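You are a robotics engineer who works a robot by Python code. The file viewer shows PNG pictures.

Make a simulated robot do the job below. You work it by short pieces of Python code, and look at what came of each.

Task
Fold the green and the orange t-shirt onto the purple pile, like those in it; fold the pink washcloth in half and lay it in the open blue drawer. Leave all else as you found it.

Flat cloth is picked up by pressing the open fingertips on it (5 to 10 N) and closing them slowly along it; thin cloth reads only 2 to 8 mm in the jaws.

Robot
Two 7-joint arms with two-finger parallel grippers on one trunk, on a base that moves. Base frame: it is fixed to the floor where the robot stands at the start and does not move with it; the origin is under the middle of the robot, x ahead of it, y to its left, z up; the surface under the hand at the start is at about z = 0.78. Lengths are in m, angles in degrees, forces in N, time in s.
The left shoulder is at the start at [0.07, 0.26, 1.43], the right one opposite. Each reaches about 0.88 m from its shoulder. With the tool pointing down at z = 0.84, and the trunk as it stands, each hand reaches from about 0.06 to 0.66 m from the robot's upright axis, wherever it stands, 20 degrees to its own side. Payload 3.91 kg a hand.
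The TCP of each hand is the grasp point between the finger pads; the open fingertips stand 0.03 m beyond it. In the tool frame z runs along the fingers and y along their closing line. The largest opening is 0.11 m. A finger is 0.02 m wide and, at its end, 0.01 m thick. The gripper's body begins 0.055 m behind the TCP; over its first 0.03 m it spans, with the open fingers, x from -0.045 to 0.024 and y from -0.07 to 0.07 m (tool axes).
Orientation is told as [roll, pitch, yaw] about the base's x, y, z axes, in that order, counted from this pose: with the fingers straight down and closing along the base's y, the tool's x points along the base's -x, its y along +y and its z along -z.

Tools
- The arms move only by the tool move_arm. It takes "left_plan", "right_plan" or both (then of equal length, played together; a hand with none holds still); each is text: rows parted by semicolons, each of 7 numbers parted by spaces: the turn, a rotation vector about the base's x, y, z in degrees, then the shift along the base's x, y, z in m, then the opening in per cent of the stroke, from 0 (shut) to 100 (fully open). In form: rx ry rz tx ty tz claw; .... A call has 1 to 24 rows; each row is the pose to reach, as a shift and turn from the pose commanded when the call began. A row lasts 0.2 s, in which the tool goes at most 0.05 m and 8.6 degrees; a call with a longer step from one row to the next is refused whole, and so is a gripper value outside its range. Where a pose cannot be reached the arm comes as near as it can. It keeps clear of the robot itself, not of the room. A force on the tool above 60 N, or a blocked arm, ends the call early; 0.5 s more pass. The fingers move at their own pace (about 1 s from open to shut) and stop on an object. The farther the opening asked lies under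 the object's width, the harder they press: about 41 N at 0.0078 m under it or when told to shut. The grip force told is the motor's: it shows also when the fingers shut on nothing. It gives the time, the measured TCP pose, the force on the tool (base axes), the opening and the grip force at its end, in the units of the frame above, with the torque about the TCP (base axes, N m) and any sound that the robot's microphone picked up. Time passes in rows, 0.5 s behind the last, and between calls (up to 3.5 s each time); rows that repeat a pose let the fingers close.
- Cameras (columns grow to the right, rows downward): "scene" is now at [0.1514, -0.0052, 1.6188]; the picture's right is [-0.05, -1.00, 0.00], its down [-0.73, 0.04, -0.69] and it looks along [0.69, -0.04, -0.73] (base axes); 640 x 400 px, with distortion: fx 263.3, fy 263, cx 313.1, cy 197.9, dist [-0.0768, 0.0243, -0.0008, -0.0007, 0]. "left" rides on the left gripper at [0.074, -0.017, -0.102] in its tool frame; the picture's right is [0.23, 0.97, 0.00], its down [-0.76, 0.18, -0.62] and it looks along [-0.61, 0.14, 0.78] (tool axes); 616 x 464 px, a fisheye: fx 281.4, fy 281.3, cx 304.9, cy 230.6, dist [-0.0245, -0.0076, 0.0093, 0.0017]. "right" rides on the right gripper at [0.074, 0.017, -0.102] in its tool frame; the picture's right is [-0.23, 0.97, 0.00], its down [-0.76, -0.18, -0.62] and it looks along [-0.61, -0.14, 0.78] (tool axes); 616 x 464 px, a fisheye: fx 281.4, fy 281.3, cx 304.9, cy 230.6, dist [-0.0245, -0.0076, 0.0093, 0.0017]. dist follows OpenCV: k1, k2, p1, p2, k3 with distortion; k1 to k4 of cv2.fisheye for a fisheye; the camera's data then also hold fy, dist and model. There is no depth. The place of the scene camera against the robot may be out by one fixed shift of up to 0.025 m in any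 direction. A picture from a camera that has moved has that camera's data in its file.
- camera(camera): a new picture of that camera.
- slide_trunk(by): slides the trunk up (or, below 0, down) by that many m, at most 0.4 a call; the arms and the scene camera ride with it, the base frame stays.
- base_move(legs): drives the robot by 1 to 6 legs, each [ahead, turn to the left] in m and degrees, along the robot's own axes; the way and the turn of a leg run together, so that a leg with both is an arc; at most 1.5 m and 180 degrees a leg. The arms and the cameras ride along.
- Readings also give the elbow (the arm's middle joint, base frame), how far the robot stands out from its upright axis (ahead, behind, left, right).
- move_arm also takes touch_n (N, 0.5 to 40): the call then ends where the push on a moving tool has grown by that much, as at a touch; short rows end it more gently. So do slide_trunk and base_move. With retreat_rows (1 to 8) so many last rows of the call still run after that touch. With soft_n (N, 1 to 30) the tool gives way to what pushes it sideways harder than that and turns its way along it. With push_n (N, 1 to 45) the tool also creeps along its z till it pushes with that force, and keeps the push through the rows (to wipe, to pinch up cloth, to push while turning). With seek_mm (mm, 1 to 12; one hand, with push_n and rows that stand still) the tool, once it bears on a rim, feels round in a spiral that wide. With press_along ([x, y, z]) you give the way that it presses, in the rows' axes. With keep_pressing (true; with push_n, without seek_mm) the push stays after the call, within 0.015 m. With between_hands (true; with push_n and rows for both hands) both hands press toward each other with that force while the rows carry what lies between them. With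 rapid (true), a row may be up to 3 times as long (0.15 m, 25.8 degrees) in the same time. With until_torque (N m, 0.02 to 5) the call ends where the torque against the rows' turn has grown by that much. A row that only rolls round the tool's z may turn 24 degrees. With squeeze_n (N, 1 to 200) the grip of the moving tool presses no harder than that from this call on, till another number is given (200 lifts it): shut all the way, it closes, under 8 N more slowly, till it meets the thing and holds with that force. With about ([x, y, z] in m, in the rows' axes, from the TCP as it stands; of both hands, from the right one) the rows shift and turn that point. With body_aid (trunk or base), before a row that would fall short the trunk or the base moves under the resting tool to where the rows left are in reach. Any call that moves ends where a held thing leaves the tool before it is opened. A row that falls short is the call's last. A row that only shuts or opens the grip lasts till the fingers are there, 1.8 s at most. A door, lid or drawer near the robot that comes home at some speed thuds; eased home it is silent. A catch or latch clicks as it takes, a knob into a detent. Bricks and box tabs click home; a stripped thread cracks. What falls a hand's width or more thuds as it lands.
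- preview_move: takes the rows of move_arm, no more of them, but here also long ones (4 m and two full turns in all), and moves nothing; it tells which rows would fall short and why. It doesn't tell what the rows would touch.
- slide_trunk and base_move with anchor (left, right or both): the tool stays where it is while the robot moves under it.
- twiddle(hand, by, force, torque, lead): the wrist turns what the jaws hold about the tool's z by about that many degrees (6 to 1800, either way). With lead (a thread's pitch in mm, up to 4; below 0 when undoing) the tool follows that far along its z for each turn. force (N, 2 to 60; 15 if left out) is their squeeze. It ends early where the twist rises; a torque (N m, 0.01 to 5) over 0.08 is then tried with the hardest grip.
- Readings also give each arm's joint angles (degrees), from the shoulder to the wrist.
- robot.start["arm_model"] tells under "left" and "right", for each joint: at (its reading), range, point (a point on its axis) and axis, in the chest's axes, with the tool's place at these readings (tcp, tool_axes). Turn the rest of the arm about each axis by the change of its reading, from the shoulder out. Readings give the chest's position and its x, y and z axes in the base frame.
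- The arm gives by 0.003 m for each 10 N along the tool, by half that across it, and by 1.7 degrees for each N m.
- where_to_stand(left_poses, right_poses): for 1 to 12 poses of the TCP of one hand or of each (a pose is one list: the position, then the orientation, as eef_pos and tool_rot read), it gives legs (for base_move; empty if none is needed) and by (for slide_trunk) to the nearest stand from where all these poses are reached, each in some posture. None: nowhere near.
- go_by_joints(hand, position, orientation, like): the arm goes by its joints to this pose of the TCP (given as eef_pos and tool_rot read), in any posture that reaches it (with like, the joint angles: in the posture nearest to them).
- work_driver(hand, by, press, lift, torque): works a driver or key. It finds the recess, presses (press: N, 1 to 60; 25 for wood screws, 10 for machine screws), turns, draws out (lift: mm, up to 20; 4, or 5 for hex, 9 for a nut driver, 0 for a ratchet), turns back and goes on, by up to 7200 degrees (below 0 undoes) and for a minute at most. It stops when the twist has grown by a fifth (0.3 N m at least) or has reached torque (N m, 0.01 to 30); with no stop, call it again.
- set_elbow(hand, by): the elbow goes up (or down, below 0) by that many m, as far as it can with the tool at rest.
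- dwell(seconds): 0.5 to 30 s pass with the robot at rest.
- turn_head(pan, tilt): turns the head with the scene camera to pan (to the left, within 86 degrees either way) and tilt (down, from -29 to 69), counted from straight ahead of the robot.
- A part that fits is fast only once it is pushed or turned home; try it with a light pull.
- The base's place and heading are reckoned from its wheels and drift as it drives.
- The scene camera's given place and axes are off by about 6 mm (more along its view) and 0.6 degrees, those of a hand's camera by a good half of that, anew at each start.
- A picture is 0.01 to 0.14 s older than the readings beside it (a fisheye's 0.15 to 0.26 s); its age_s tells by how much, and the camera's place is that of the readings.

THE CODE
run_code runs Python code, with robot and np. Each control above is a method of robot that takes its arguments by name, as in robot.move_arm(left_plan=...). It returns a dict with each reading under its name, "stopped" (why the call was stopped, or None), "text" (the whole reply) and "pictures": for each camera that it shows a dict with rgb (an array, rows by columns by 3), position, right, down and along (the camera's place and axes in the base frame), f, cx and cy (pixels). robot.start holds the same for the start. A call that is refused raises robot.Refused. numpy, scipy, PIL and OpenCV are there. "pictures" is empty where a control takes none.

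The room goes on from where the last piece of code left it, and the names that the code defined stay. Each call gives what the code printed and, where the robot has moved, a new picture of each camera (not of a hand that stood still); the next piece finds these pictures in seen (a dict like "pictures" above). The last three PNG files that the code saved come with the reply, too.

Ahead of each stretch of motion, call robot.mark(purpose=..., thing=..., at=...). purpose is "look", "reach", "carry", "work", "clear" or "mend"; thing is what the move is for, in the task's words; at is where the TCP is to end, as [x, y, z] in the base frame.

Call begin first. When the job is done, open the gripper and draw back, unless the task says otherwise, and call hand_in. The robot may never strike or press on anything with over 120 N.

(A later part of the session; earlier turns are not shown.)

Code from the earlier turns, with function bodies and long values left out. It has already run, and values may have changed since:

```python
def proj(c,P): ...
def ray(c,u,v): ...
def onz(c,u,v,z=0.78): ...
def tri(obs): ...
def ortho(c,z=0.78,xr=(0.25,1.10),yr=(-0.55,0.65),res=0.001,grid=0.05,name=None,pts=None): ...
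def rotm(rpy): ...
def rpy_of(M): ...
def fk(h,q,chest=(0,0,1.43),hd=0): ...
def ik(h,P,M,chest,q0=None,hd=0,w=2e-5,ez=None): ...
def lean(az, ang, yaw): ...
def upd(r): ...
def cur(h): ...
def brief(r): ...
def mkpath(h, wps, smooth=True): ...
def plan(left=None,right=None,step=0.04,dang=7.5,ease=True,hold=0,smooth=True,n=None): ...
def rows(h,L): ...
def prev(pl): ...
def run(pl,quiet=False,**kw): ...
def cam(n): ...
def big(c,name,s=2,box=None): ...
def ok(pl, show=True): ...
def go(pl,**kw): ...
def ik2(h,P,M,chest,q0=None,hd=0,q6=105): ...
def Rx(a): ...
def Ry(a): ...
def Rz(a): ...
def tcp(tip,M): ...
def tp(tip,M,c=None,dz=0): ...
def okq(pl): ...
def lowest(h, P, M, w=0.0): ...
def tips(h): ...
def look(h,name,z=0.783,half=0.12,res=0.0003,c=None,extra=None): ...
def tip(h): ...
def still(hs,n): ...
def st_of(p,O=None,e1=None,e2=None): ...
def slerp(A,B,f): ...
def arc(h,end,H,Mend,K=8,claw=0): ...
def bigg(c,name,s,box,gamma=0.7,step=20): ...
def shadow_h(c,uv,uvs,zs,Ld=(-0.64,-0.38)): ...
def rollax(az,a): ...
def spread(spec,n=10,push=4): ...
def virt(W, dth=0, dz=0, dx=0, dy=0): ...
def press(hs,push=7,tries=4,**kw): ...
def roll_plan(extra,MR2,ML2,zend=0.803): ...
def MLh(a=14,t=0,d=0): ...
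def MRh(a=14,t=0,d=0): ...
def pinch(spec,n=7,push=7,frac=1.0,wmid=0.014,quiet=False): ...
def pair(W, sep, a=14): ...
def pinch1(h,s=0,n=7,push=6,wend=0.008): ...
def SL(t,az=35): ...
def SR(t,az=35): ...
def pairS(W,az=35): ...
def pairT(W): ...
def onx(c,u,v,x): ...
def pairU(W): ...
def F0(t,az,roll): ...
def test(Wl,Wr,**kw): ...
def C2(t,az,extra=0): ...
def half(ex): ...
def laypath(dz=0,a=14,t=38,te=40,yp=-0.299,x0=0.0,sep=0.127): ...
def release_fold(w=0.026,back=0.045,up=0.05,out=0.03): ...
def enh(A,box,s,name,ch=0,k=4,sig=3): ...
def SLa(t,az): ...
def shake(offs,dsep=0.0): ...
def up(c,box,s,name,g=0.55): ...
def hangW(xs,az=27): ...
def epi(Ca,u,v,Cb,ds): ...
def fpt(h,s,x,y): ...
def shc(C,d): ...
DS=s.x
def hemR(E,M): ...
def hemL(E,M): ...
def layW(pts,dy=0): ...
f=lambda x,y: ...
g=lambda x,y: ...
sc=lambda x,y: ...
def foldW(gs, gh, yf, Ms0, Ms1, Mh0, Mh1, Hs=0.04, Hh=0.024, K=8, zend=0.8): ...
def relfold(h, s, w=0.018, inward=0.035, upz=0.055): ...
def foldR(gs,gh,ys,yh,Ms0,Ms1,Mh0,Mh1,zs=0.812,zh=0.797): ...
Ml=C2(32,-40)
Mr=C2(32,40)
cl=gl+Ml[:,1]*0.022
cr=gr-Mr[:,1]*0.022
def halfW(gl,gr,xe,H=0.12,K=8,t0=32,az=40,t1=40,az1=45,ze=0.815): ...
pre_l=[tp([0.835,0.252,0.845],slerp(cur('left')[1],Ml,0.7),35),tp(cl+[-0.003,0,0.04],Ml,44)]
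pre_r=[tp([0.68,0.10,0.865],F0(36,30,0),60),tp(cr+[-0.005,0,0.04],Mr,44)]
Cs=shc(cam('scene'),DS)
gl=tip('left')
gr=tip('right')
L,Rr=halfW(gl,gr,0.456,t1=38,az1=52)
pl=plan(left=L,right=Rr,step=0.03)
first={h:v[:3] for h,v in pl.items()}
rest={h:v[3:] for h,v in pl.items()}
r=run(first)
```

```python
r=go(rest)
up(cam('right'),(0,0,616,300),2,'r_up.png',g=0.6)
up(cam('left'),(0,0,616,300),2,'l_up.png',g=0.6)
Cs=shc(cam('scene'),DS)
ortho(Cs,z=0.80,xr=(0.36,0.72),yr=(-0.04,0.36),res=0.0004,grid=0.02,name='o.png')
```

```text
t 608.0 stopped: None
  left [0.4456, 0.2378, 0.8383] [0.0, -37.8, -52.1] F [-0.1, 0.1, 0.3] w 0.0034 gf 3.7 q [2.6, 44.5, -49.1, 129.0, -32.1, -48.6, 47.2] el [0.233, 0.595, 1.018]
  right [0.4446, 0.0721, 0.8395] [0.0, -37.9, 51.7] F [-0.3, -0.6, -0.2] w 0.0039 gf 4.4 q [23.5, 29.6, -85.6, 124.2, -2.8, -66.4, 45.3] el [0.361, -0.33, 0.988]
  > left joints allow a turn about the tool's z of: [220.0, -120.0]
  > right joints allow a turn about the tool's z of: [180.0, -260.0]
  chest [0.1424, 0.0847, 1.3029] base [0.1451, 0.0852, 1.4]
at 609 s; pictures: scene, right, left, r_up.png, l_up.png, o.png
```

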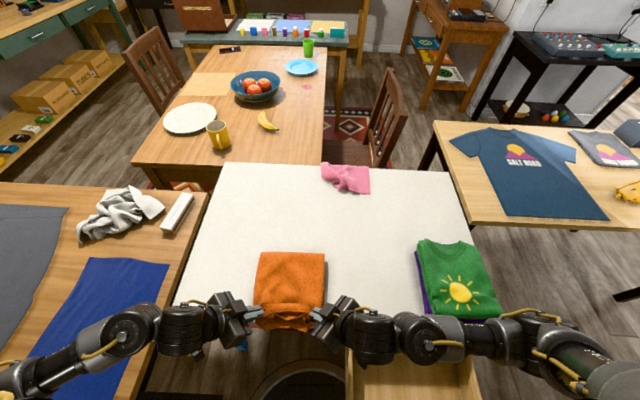

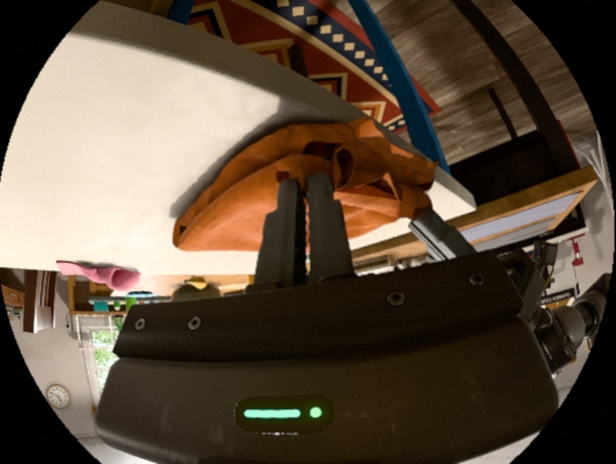

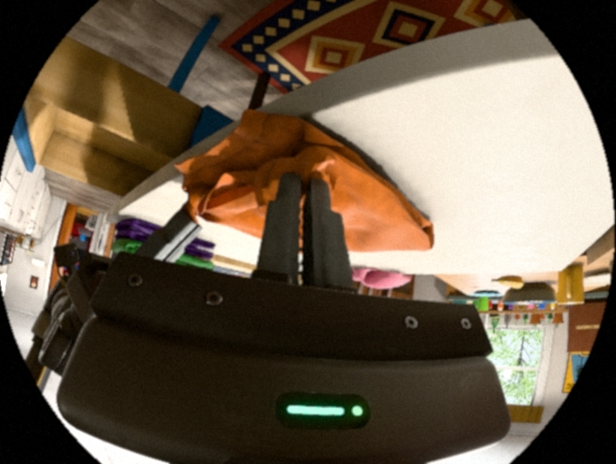

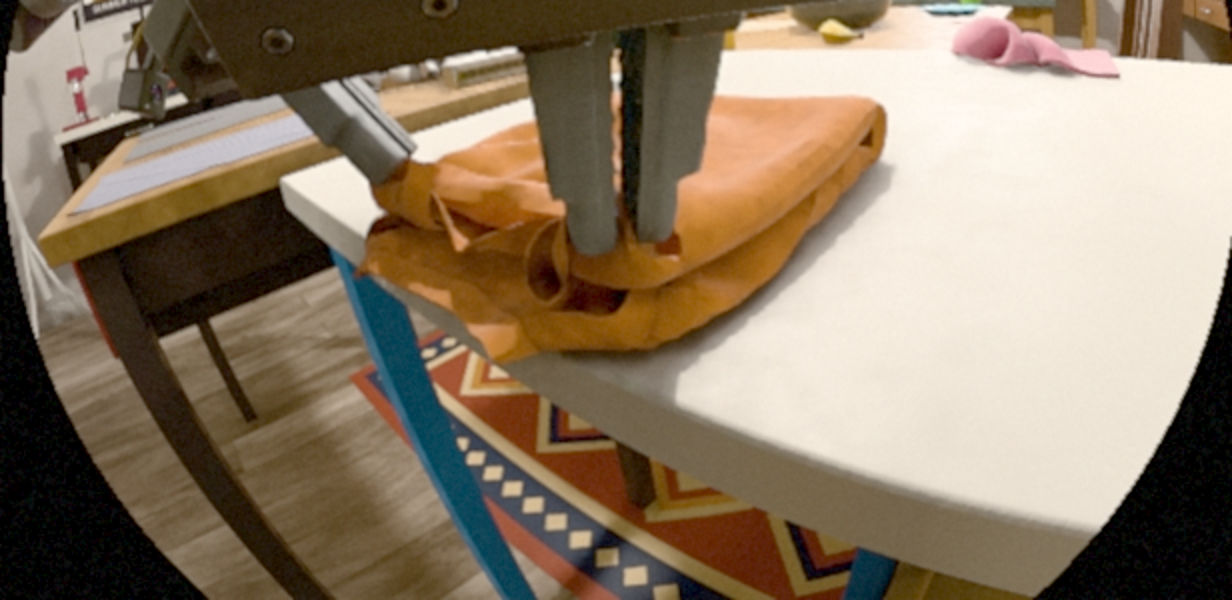

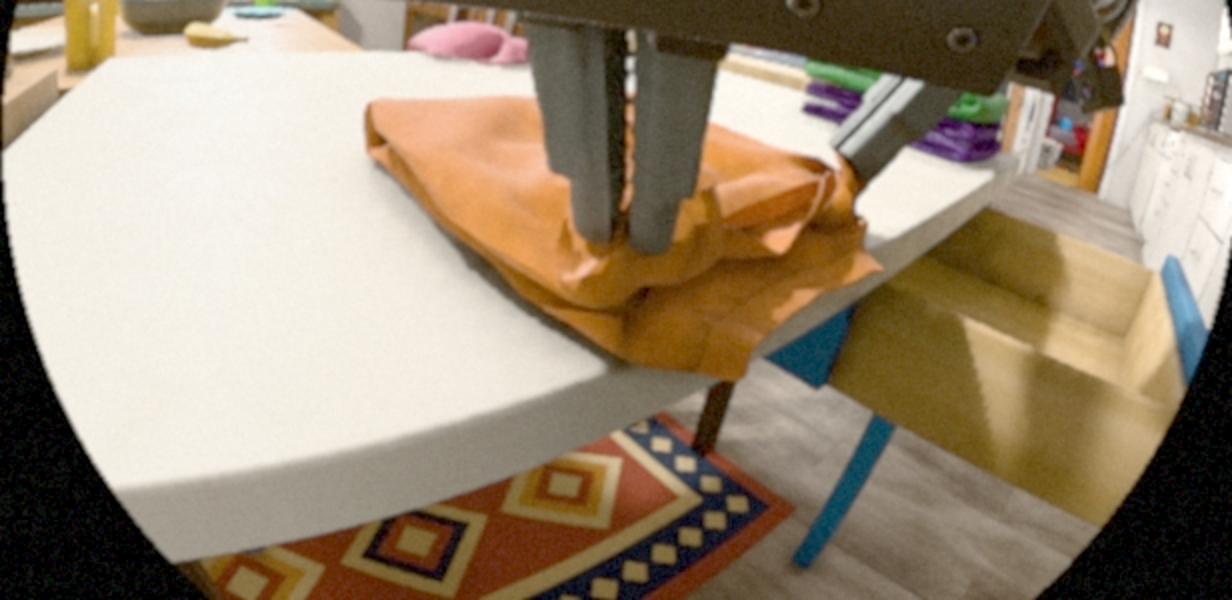

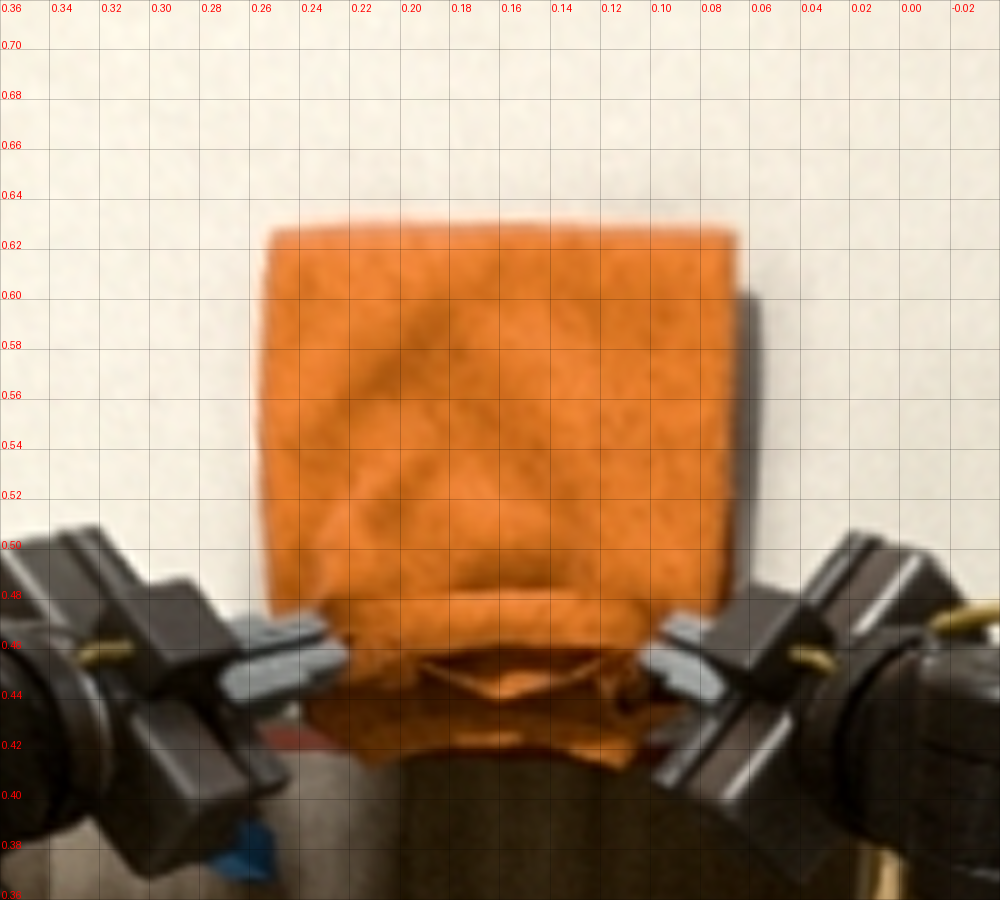

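```python
P={}
for h,s in (('left',1),('right',-1)):
    p,M=cur(h); o=-s*M[:,1]*0.007; q=p+np.array([-0.002,s*0.003,-0.005]); k=17
    P[h]=[(q,M,0),(q+o*0.5,M,k*0.6),(q+o,M,k),(q+o,M,k),(q+o+[-0.007,s*0.002,0.004],M,k),(q+o+[-0.014,s*0.006,0.014],M,k),(q+o+[-0.016,s*0.012,0.03],M,k)]
robot.mark(purpose='clear',thing='orange t-shirt',at=list(P['right'][-1][0]+[0,0,0.09]))
r=go(P,quiet=True)
r=upd(robot.slide_trunk(by=0.09)); brief(r)
Cs=shc(cam('scene'),DS);Cr=cam('right');Cl=cam('left')
ortho(Cs,z=0.80,xr=(0.36,0.72),yr=(-0.04,0.36),res=0.0004,grid=0.02,name='o.png')
up(Cr,(100,0,516,200),2.8,'r_up.png',g=0.6)
up(Cl,(100,0,516,200),2.8,'l_up.png',g=0.6)
```

```text
t 612.1 stopped: None
  left [0.4211, 0.2483, 0.9529] [-0.1, -37.8, -52.1] F [-0.4, 0.3, 0.0] w 0.0185 gf 0.2 q [1.1, 48.4, -49.4, 135.8, -32.3, -51.0, 50.4] el [0.224, 0.614, 1.124]
  right [0.4215, 0.0617, 0.9542] [-0.1, -37.9, 52.0] F [-0.1, -0.1, -0.7] w 0.019 gf 0.0 q [20.6, 31.0, -87.5, 130.9, 9.1, -71.2, 33.6] el [0.343, -0.339, 1.074]
  chest [0.142, 0.0846, 1.3924] base [0.145, 0.0852, 1.4]
at 612 s; pictures: scene, right, left, o.png, r_up.png, l_up.png
```

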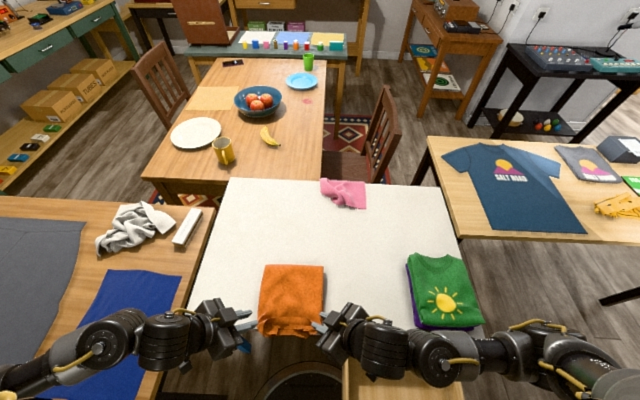

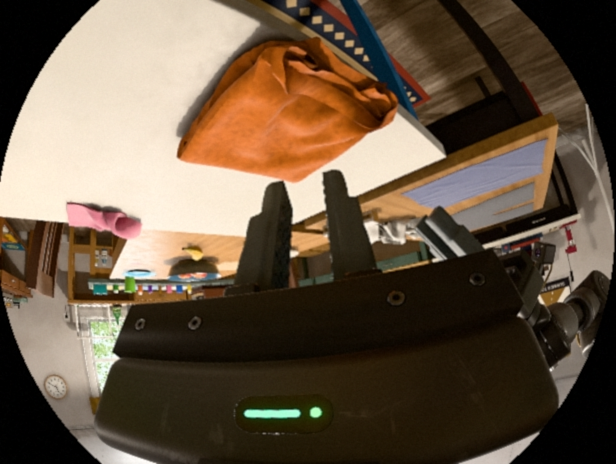

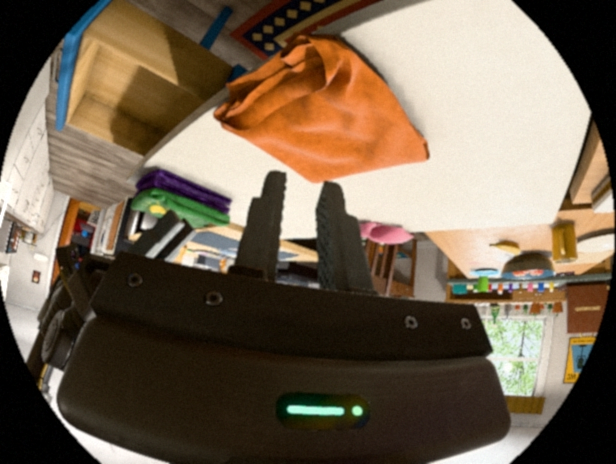

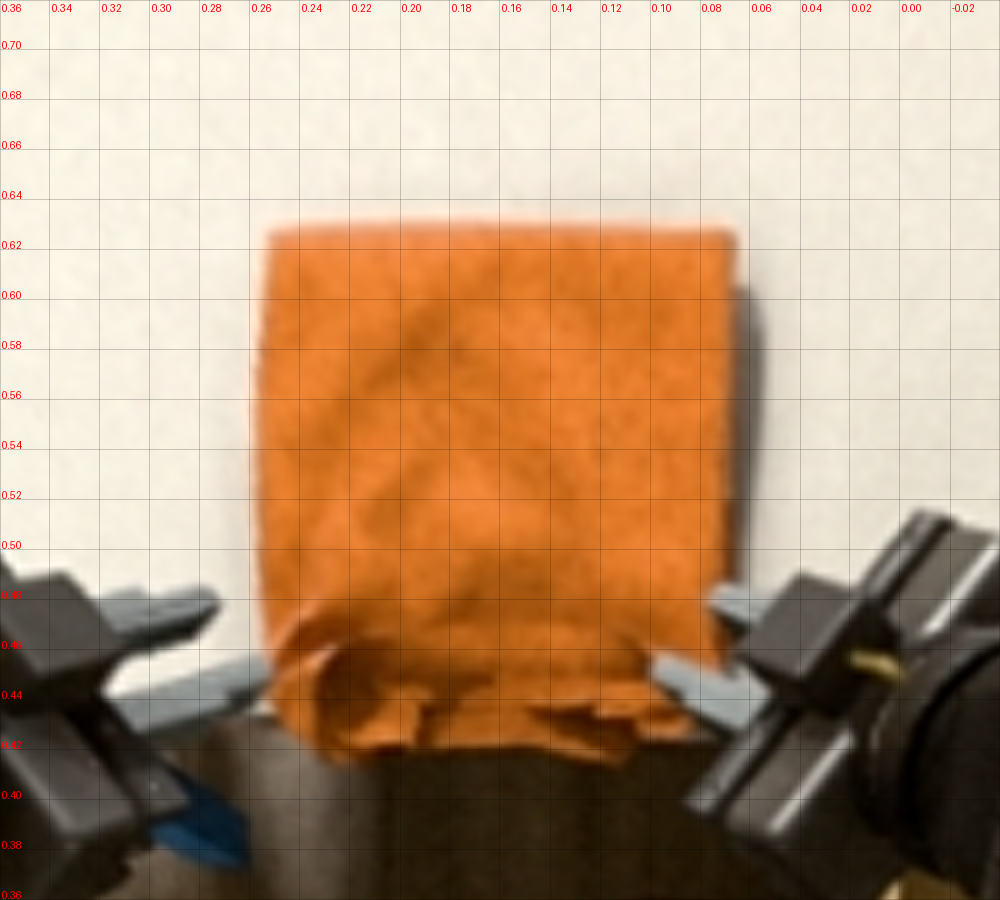

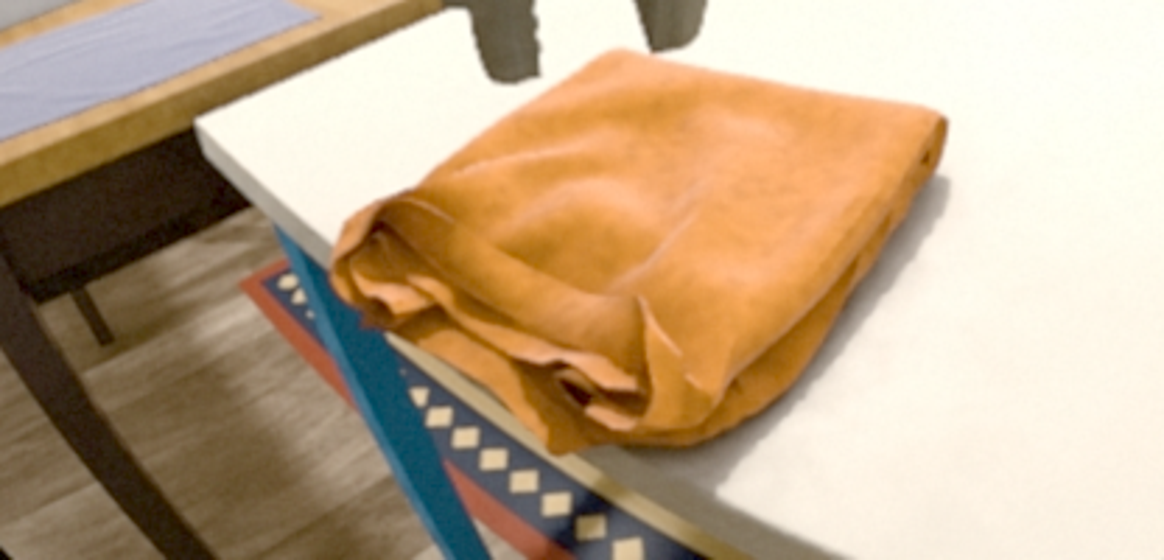

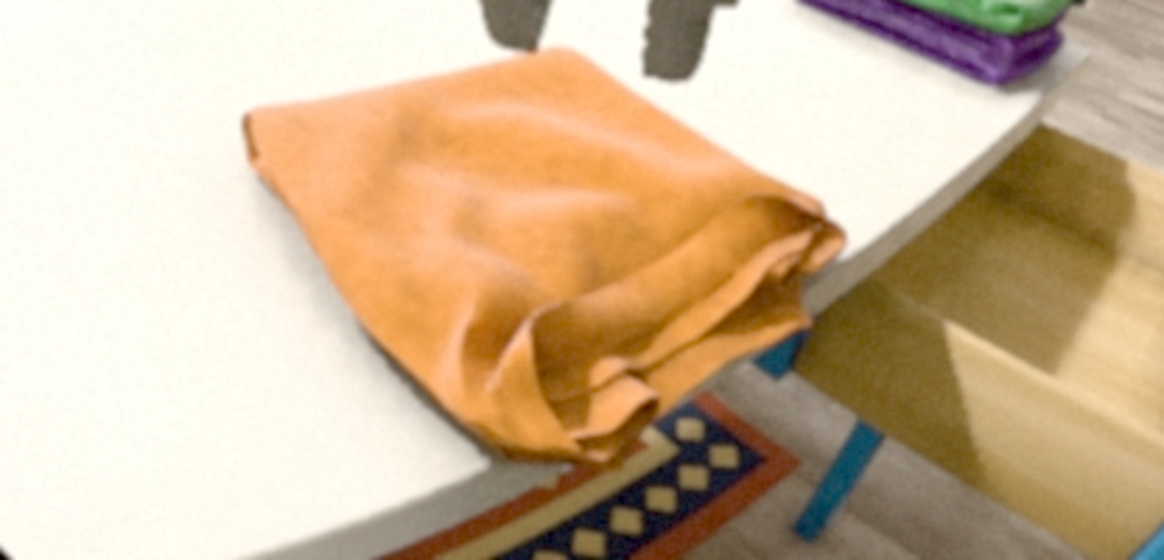

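```python
f=lambda x,y:(516-x/2.8-0.5,200-y/2.8-0.5)
for n,a,b in (('left peak',(535,312),(385,200)),('right peak',(820,205),(640,298)),('far left',(246,116),(618,50)),('far right',(570,50),(946,116)),('mid lip',(670,250),(500,268)),('hump',(570,195),(590,182))):
    print(n,tri([(Cl,*f(*a)),(Cr,*f(*b))]))
```

```text
left peak (array([0.451, 0.216, 0.826]), [array([-1.6, -2.9]), array([-1.2,  2.2])])
right peak (array([0.444, 0.091, 0.833]), [array([3.8, 7.1]), array([ 5.6, -9.8])])
far left (array([0.619, 0.243, 0.81 ]), [array([0.2, 0.9]), array([ 0.2, -0.7])])
far right (array([0.618, 0.06 , 0.811]), [array([0.2, 0.7]), array([ 0.2, -0.9])])
mid lip (array([0.454, 0.154, 0.821]), [array([-1.5, -2.6]), array([-1.4,  2.6])])
hump (array([0.503, 0.16 , 0.821]), [array([0.6, 1.4]), array([ 0.6, -1.4])])
at 612 s; pictures: none, as the robot has not moved
```

```python
def withc(D,cs): return {h:[(p,M,c) for (p,M,_),c in zip(W,cs)] for h,W in D.items()}
yc=0.1515; xf=0.6245
G=withc(pair([([0.615,yc,0.875],-5,0),([xf,yc,0.84],-7,0)],0.128,a=15),[41,41])
mid={h:[tp([0.53,yc+s*0.085,0.91],slerp(cur(h)[1],G[h][0][1],0.5),30)] for h,s in(('left',1),('right',-1))}
D=withc(pair([([xf,yc,0.792],-7,0)],0.128,a=15),[41])
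U=withc(pair([([xf-0.012,yc,0.84],-3,0),([0.585,yc,0.92],8,0),([0.57,yc,1.0],20,0),([0.60,yc,1.06],30,0),([0.66,yc,1.09],36,0)],0.128,a=17),[0]*5)
test(mid['left']+G['left']+D['left'],mid['right']+G['right']+D['right'])
test(mid['left']+G['left']+D['left']+U['left'],mid['right']+G['right']+D['right']+U['right'])
```

```text
preview(9 rows): every row is in reach
preview(18 rows): every row is in reach
at 612 s; pictures: scene
```

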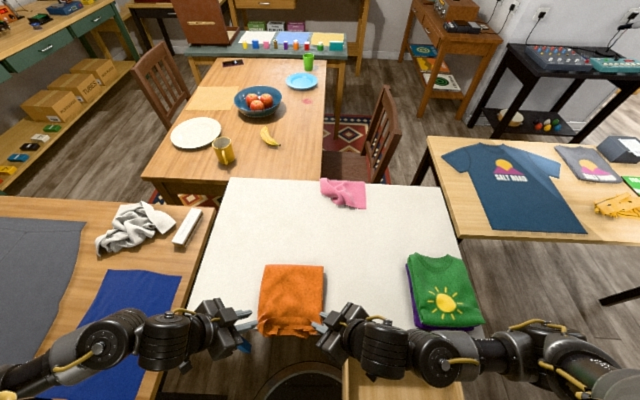

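```python
robot.mark(purpose='reach',thing='folded orange t-shirt',at=list(D['right'][0][0]))
r=go(plan(left=mid['left']+G['left'],right=mid['right']+G['right'],step=0.035))
Cr=cam('right');Cl=cam('left')
up(Cr,(100,0,516,260),2.6,'r_up.png',g=0.6)
up(Cl,(100,0,516,260),2.6,'l_up.png',g=0.6)
from PIL import Image
ortho(Cl,z=0.80,xr=(0.55,0.70),yr=(0.14,0.29),res=0.0003,grid=0.02,name='a.png',pts=tips('left'));ortho(Cr,z=0.80,xr=(0.55,0.70),yr=(0.01,0.16),res=0.0003,grid=0.02,name='b.png',pts=tips('right'))
Image.fromarray(np.hstack([np.array(Image.open('a.png')),np.array(Image.open('b.png'))])).save('ab.png')
import os; os.remove('a.png'); os.remove('b.png')
```

```text
t 614.6 stopped: None
  left [0.6278, 0.2232, 0.8695] [-7.0, -15.2, -88.3] F [-0.5, 0.5, -0.1] w 0.0445 gf 0.0 q [55.1, 20.6, -80.5, 70.8, -69.0, -13.0, 40.8] el [0.505, 0.458, 1.189]
  right [0.6269, 0.0787, 0.8688] [7.2, -15.0, 88.2] F [0.0, -0.6, -0.8] w 0.0439 gf 0.2 q [63.5, 6.5, -100.3, 66.1, -57.4, -4.9, 58.4] el [0.555, -0.178, 1.219]
  > left joints allow a turn about the tool's z of: [240.0, -140.0]
  > right joints allow a turn about the tool's z of: [140.0, -260.0]
  chest [0.1416, 0.0843, 1.3931] base [0.145, 0.0852, 1.4]
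at 615 s; pictures: scene, right, left, r_up.png, l_up.png, ab.png
```

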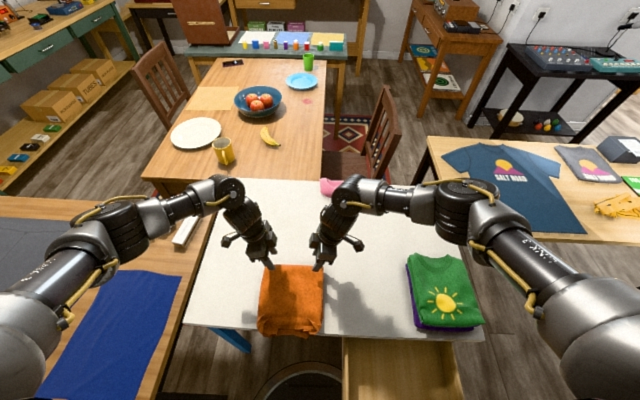

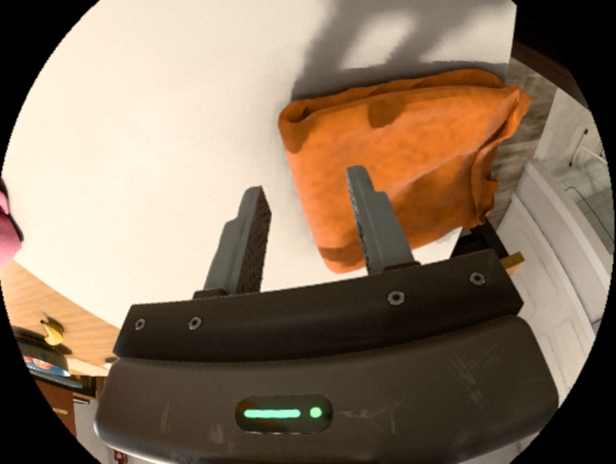

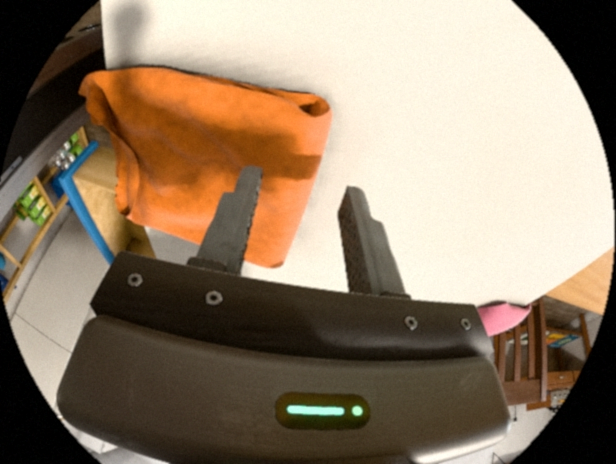

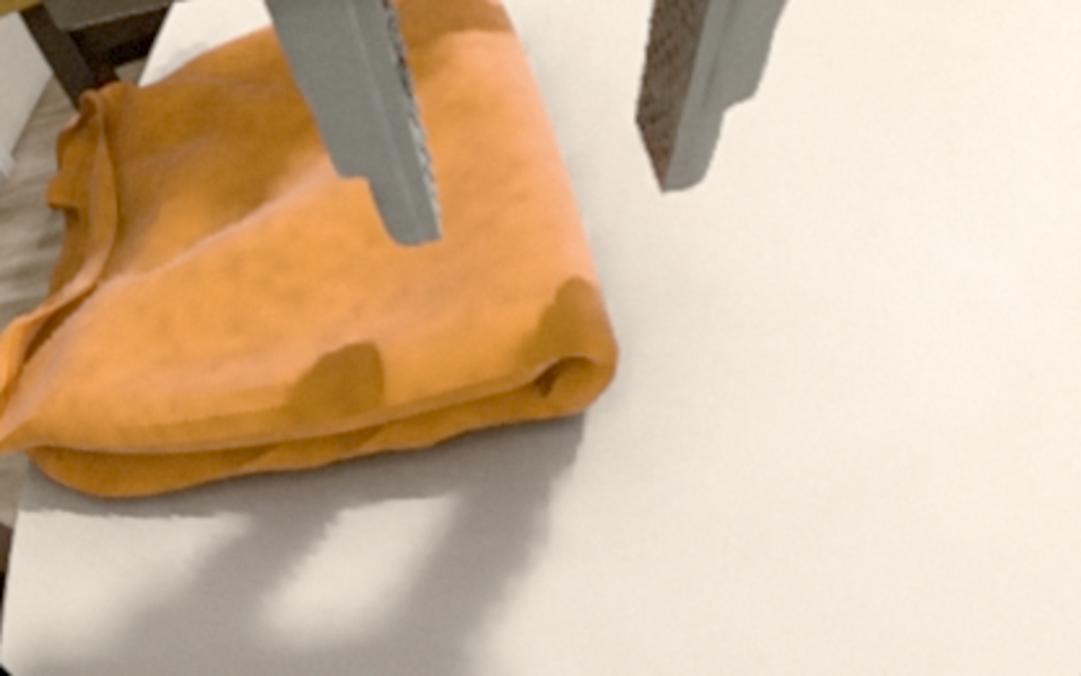

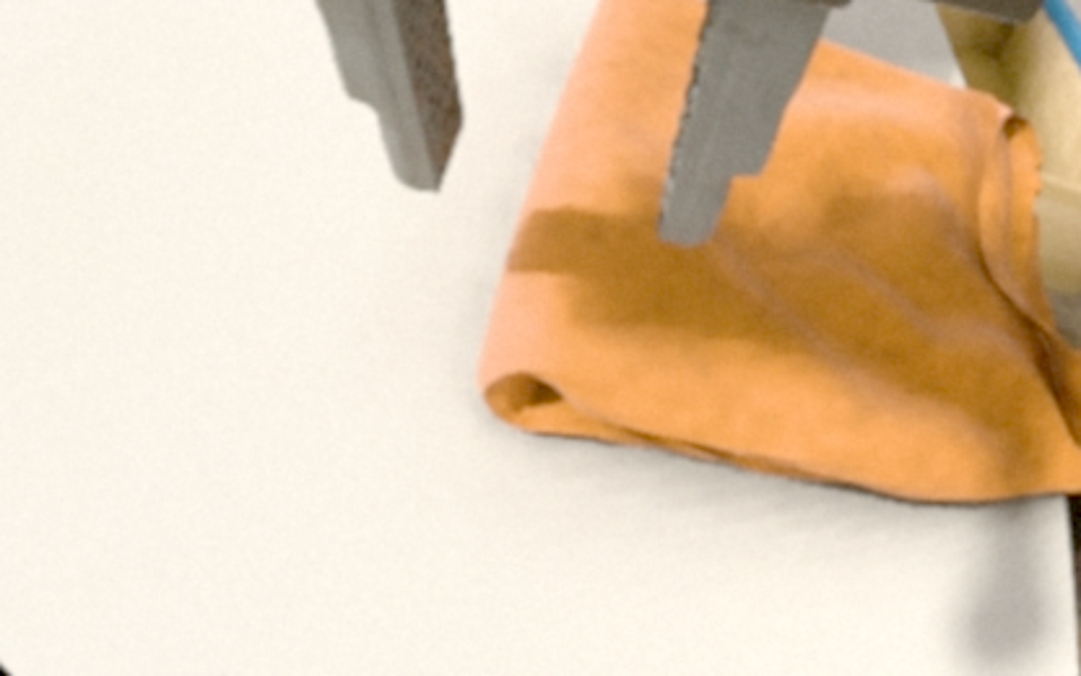

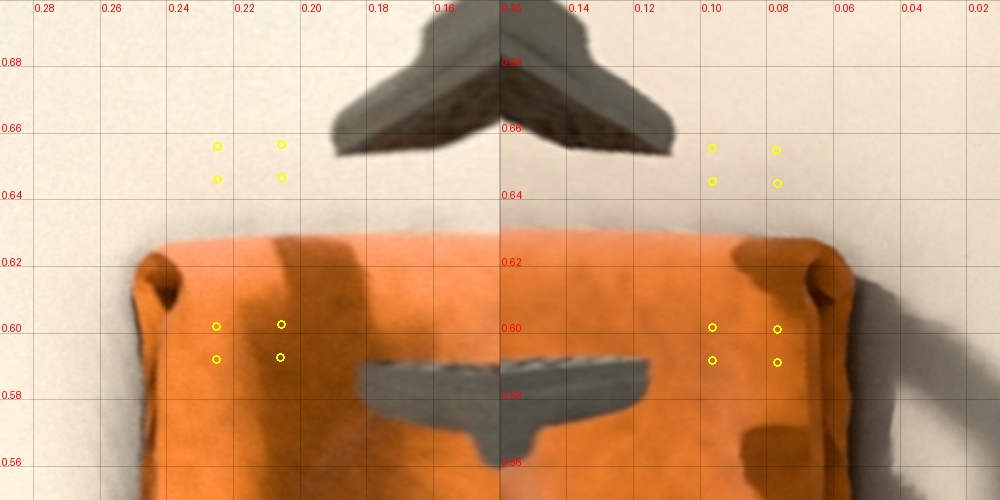

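```python
D=withc(pair([([0.626,yc,0.791],-7,0)],0.128,a=15),[42])
r=go(plan(left=D['left'],right=D['right'],step=0.018),quiet=True)
r=press(['left','right'],push=5)
r=pinch({'left':-1,'right':1},push=5,n=6)
t=(tip('left')+tip('right'))/2; print(t)
U=withc(pair([([t[0]-0.004,yc,0.815],-5,0),([t[0]-0.014,yc,0.85],-1,0)],0.130,a=16),[0,0])
robot.mark(purpose='carry',thing='folded orange t-shirt',at=[0.46,-0.36,0.88])
r=go(plan(left=U['left'],right=U['right'],step=0.02))
Cr=cam('right');Cl=cam('left')
up(Cr,(160,0,576,290),2.6,'r_up.png',g=0.6)
up(Cl,(40,0,456,290),2.6,'l_up.png',g=0.6)
```

```text
press 2 [(array([0.626, 0.216, 0.788]), [-0.2, 0.0, 4.2]), (array([0.626, 0.088, 0.787]), [0.5, -0.3, 4.5])]
t 620.3 stopped: stopped in row 6 (right hand): the held thing left the tool; the commanded pose is now the measured one
  left [0.6164, 0.2229, 0.8194] [-7.4, -14.6, -88.2] F [0.8, 0.2, 2.8] w 0.0135 gf 3.0 q [51.4, 18.0, -82.7, 63.1, -63.6, -13.1, 34.9] el [0.494, 0.441, 1.166]
  right [0.6152, 0.0804, 0.8187] [7.1, -15.1, 88.3] F [0.2, -0.3, 2.7] w 0.014 gf 2.7 q [58.6, 3.9, -102.2, 58.2, -52.8, -4.7, 53.0] el [0.538, -0.162, 1.189]
  > left joints allow a turn about the tool's z of: [240.0, -210.0]
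  > right joints allow a turn about the tool's z of: [190.0, -250.0]
  > stopped in row 6 (right hand): the held thing left the tool; the commanded pose is now the measured one
  chest [0.1417, 0.0845, 1.3929] base [0.145, 0.0852, 1.4]
[0.612 0.152 0.79 ]
t 621.8 stopped: None
  left [0.5984, 0.2249, 0.8781] [-1.0, -16.1, -89.7] F [-0.1, 0.0, -0.5] w 0.0065 gf 22.3 q [51.4, 26.5, -78.9, 86.4, -66.1, -22.0, 45.9] el [0.481, 0.495, 1.178]
  right [0.5991, 0.0784, 0.878] [1.0, -16.0, 89.7] F [0.0, 0.0, -0.8] w 0.0078 gf 17.6 q [61.6, 11.4, -98.4, 80.9, -55.8, -17.8, 63.2] el [0.548, -0.211, 1.21]
  > left joints allow a turn about the tool's z of: [240.0, -130.0]
  > right joints allow a turn about the tool's z of: [130.0, -260.0]
  chest [0.1421, 0.0846, 1.393] base [0.145, 0.0852, 1.4]
at 622 s; pictures: scene, right, left, r_up.png, l_up.png
```

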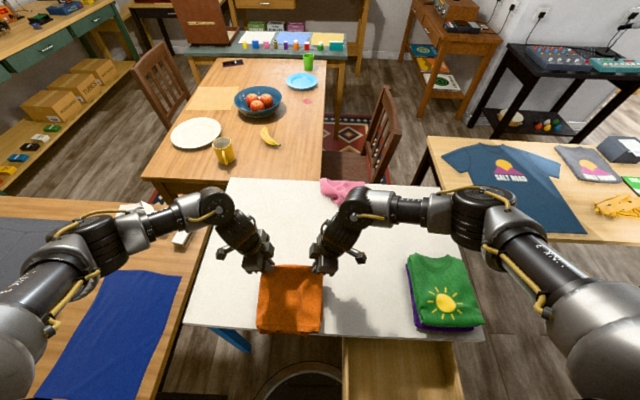

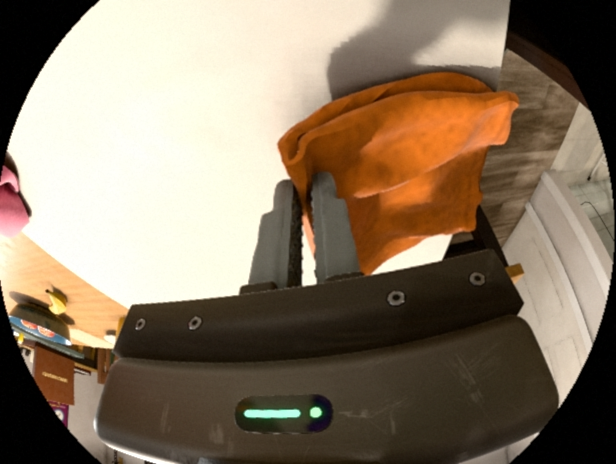

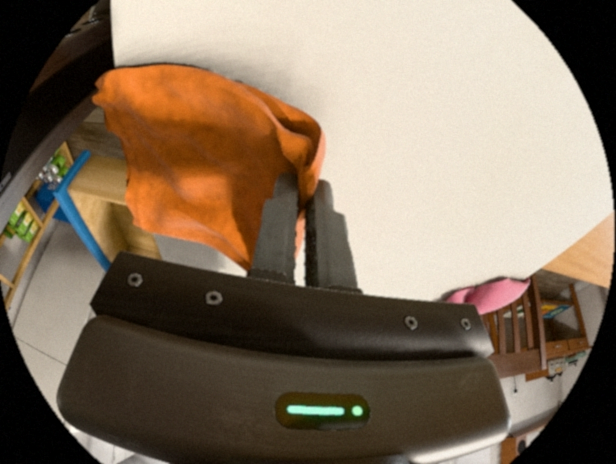

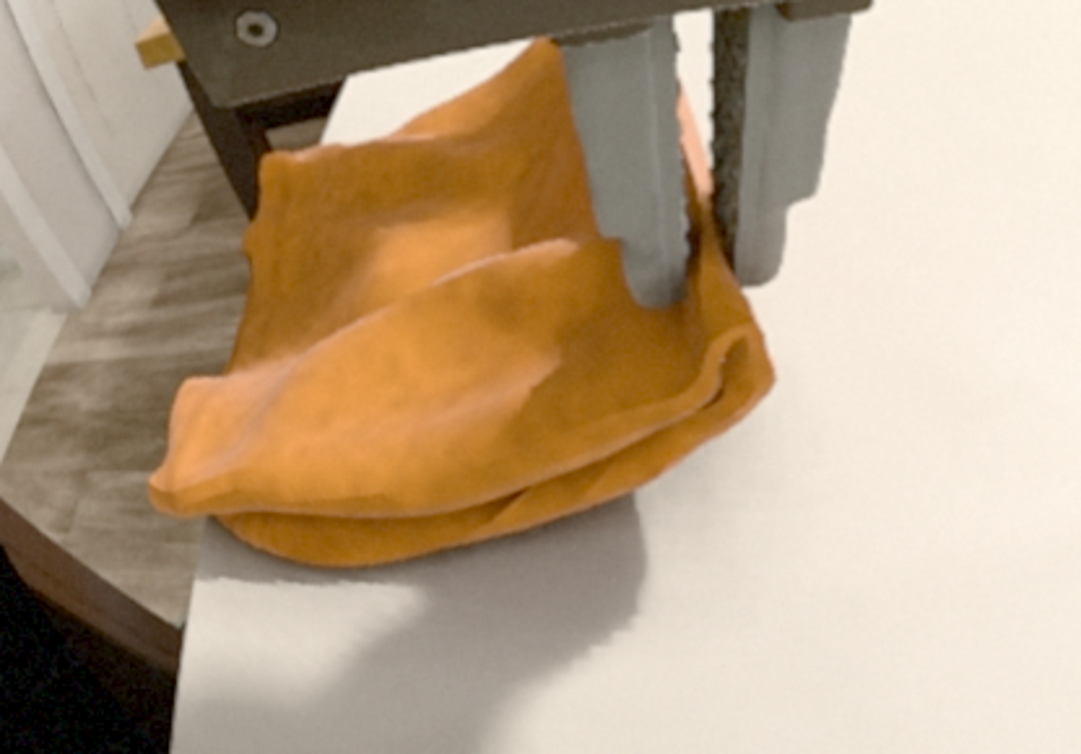

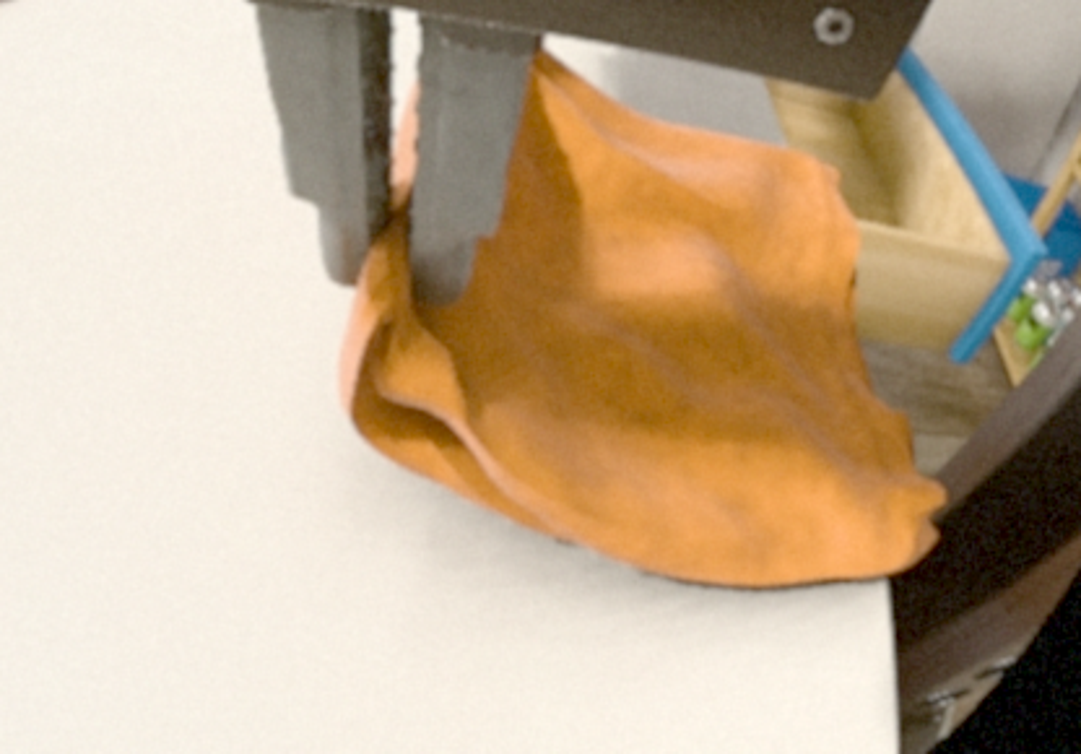

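```python
U=withc(pair([([0.58,yc,0.92],8,0),([0.575,yc,0.99],18,1),([0.61,yc-0.005,1.06],27,5),([0.69,0.135,1.10],33,14)],0.130,a=18),[0]*4)
r=go(plan(left=U['left'],right=U['right'],step=0.028))
```

```text
t 625.0 stopped: None
  left [0.657, 0.2031, 1.1236] [34.3, -14.9, -86.1] F [-0.5, 0.0, -0.4] w 0.0062 gf 22.1 q [93.1, 22.4, -105.1, 123.3, -70.2, -41.8, 104.4] el [0.564, 0.471, 1.408]
  right [0.6929, 0.0591, 1.1233] [-34.2, -14.8, 114.0] F [-0.6, 0.2, -0.7] w 0.0073 gf 16.0 q [82.8, 24.1, -90.9, 109.7, -57.6, -30.4, 57.1] el [0.576, -0.291, 1.351]
  > left joints allow a turn about the tool's z of: [280.0, -70.0]
  > right joints allow a turn about the tool's z of: [120.0, -240.0]
  chest [0.1418, 0.0846, 1.3966] base [0.145, 0.0852, 1.4]
at 625 s; pictures: scene, right, left
```

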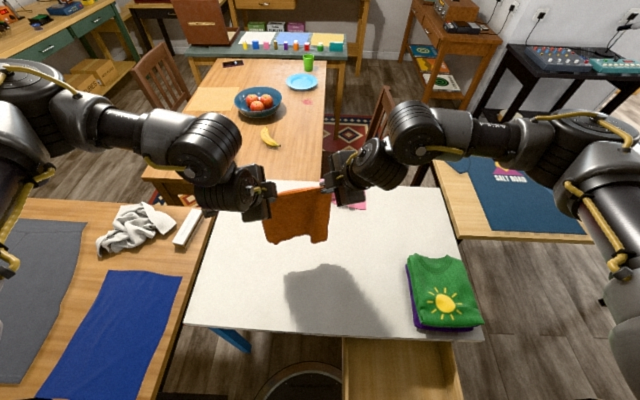

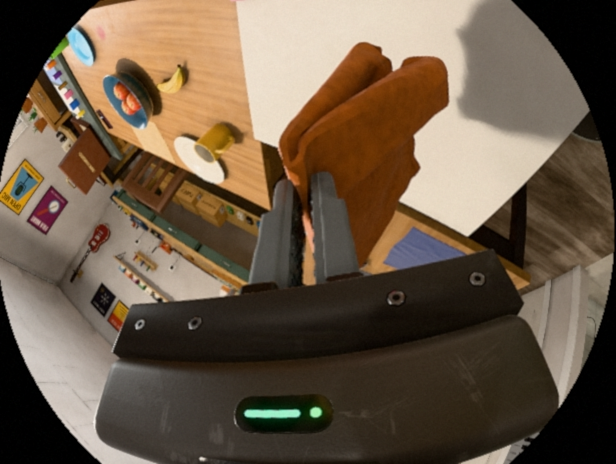

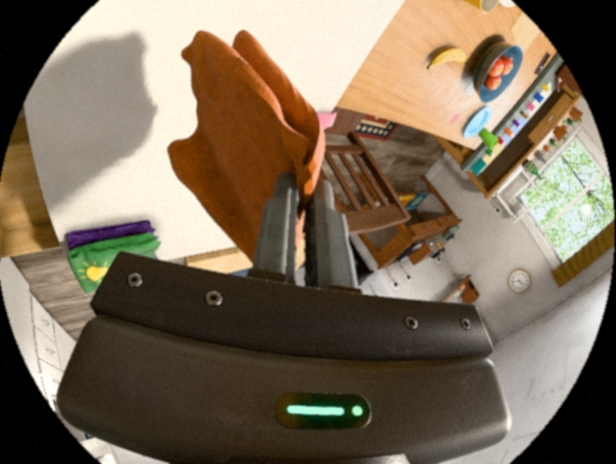

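```python
Cr=cam('right');Cl=cam('left');Cs=shc(cam('scene'),DS)
up(Cr,(100,0,576,290),2.4,'r_up.png',g=0.6)
up(Cl,(40,0,516,290),2.4,'l_up.png',g=0.6)
bigg(Cs,'s.png',7,(220,130,380,270),gamma=0.6)
```

```text
at 627 s; pictures: r_up.png, l_up.png, s.png
```

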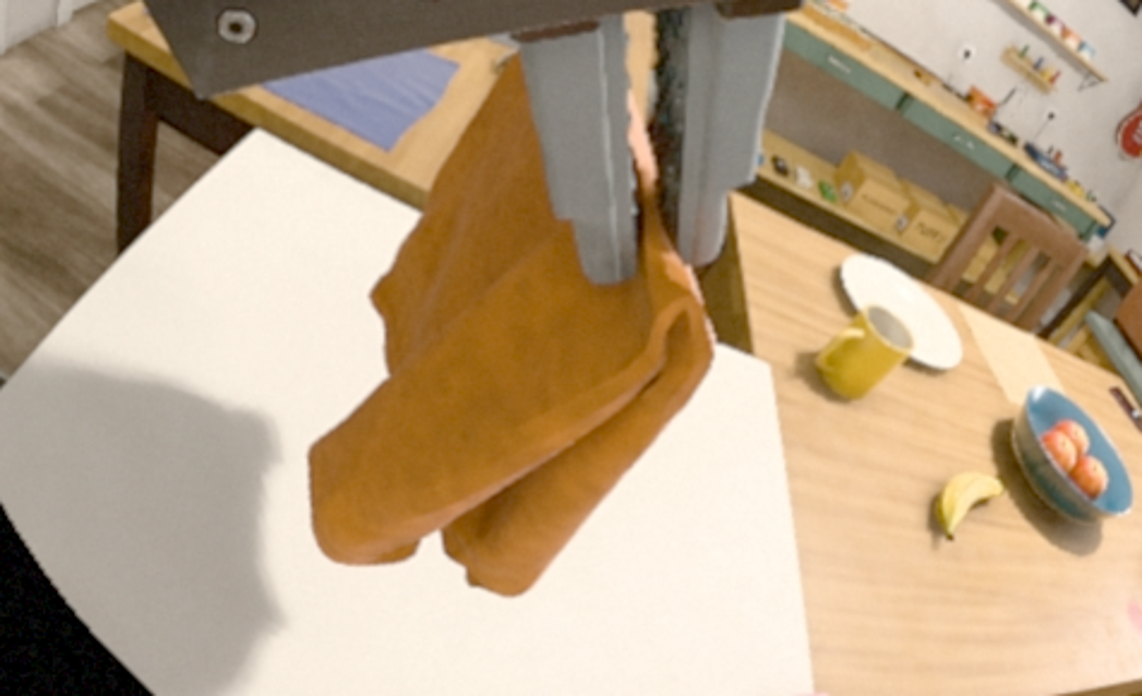

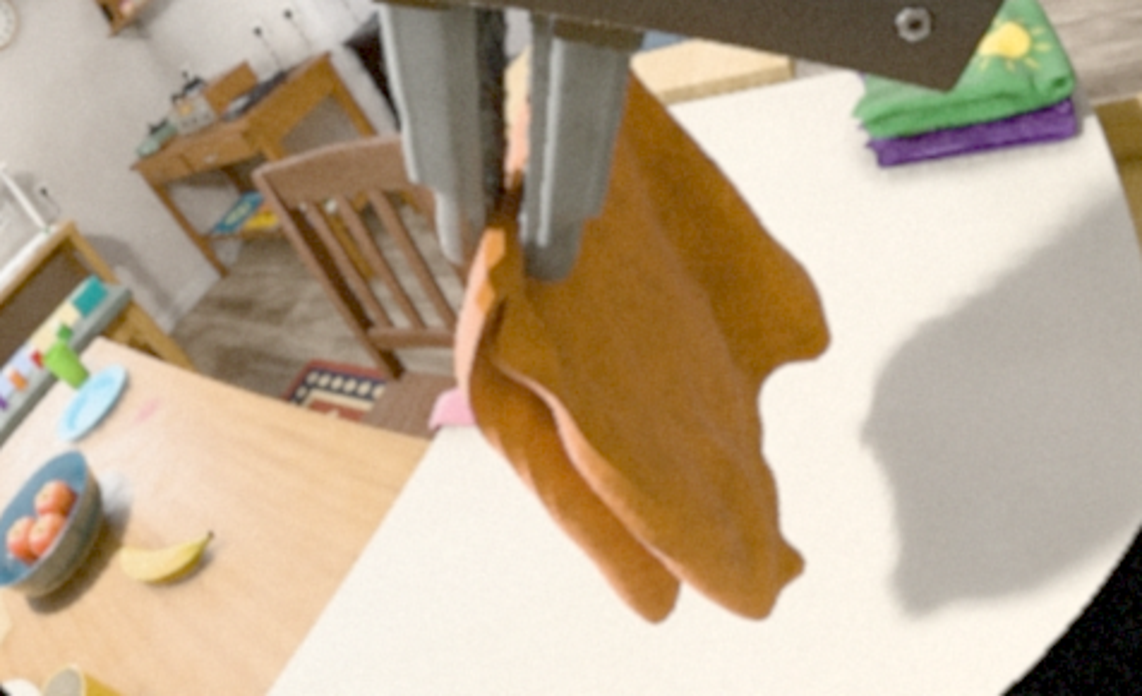

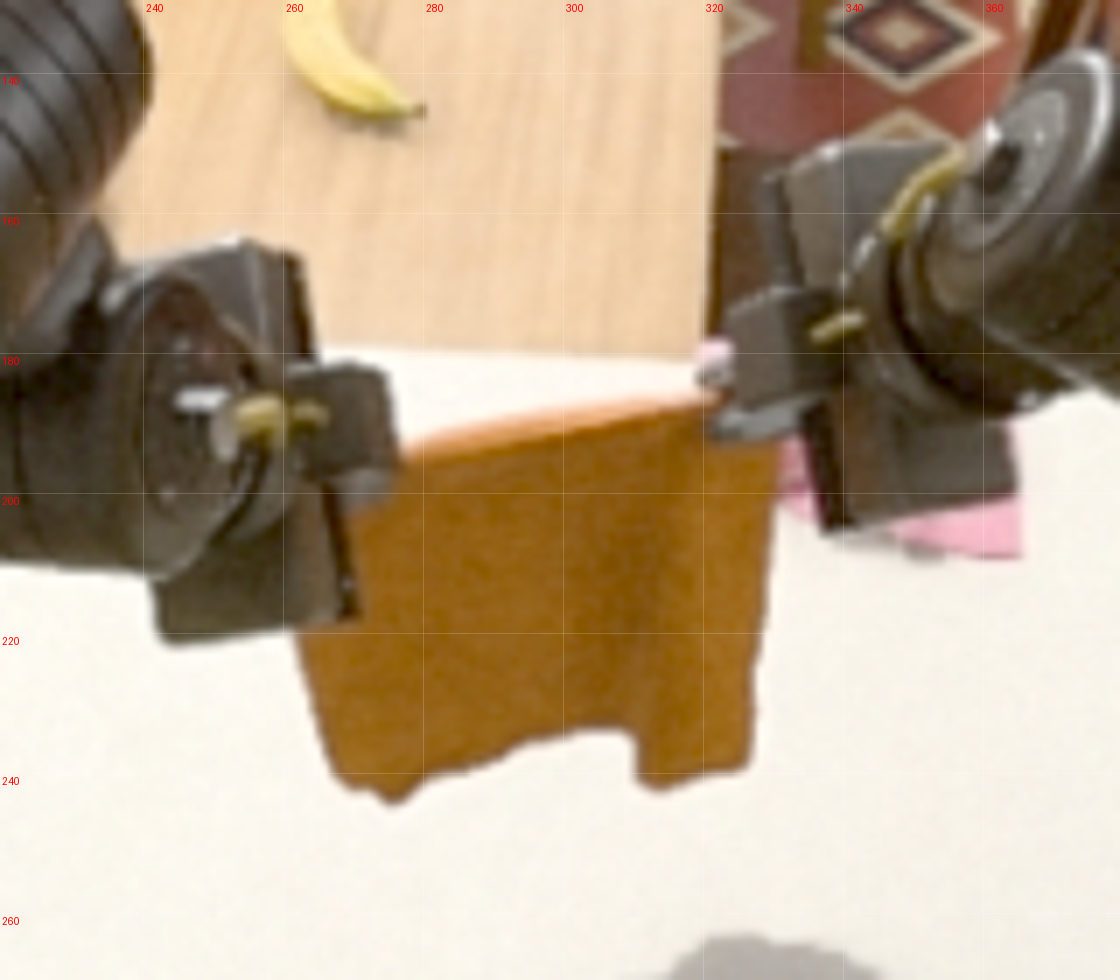

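```python
f=lambda x,y:(576-x/2.4-0.5,290-y/2.4-0.5); g=lambda x,y:(516-x/2.4-0.5,290-y/2.4-0.5)
print(tip('left'),tip('right'))
print('hem R',tri([(Cr,*f(318,520)),(Cl,*g(826,345))]))
print('hem L',tri([(Cr,*f(372,295)),(Cl,*g(803,566))]))
for n,C,uv in (('shoulder R',Cr,f(515,595)),('hem R outer',Cr,f(400,560)),('shoulder L',Cl,g(655,622)),('hem L outer',Cl,g(760,618))):
    print(n,[np.round(onz(C,*uv,z),3) for z in (0.93,0.91,0.89)])
Lp=laypath(dz=0.03,a=19,te=37)
test(withc(Lp,[0]*8)['left'],withc(Lp,[0]*8)['right'],dth=-37.1)
```

```text
[0.674 0.198 1.1  ] [0.706 0.072 1.099]
hem R (array([0.654, 0.074, 0.902]), [array([2.5, 0.5]), array([ 2. , -0.4])])
hem L (array([0.639, 0.199, 0.92 ]), [array([1. , 0.2]), array([ 1.4, -0.2])])
shoulder R [array([0.738, 0.059, 0.93 ]), array([0.744, 0.068, 0.91 ]), array([0.749, 0.077, 0.89 ])]
hem R outer [array([0.691, 0.059, 0.93 ]), array([0.693, 0.068, 0.91 ]), array([0.696, 0.077, 0.89 ])]
shoulder L [array([0.685, 0.233, 0.93 ]), array([0.694, 0.228, 0.91 ]), array([0.703, 0.224, 0.89 ])]
hem L outer [array([0.646, 0.225, 0.93 ]), array([0.651, 0.22 , 0.91 ]), array([0.656, 0.215, 0.89 ])]
preview(12 rows): left hand would fall short: row 12 (row 12: the arm would meet the robot's body; short by 0.021 m and 0.0 degrees; another posture of the arm reaches the last pose; with body_aid the robot looks for a place from which the rows are in reach)
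at 627 s; pictures: scene
```

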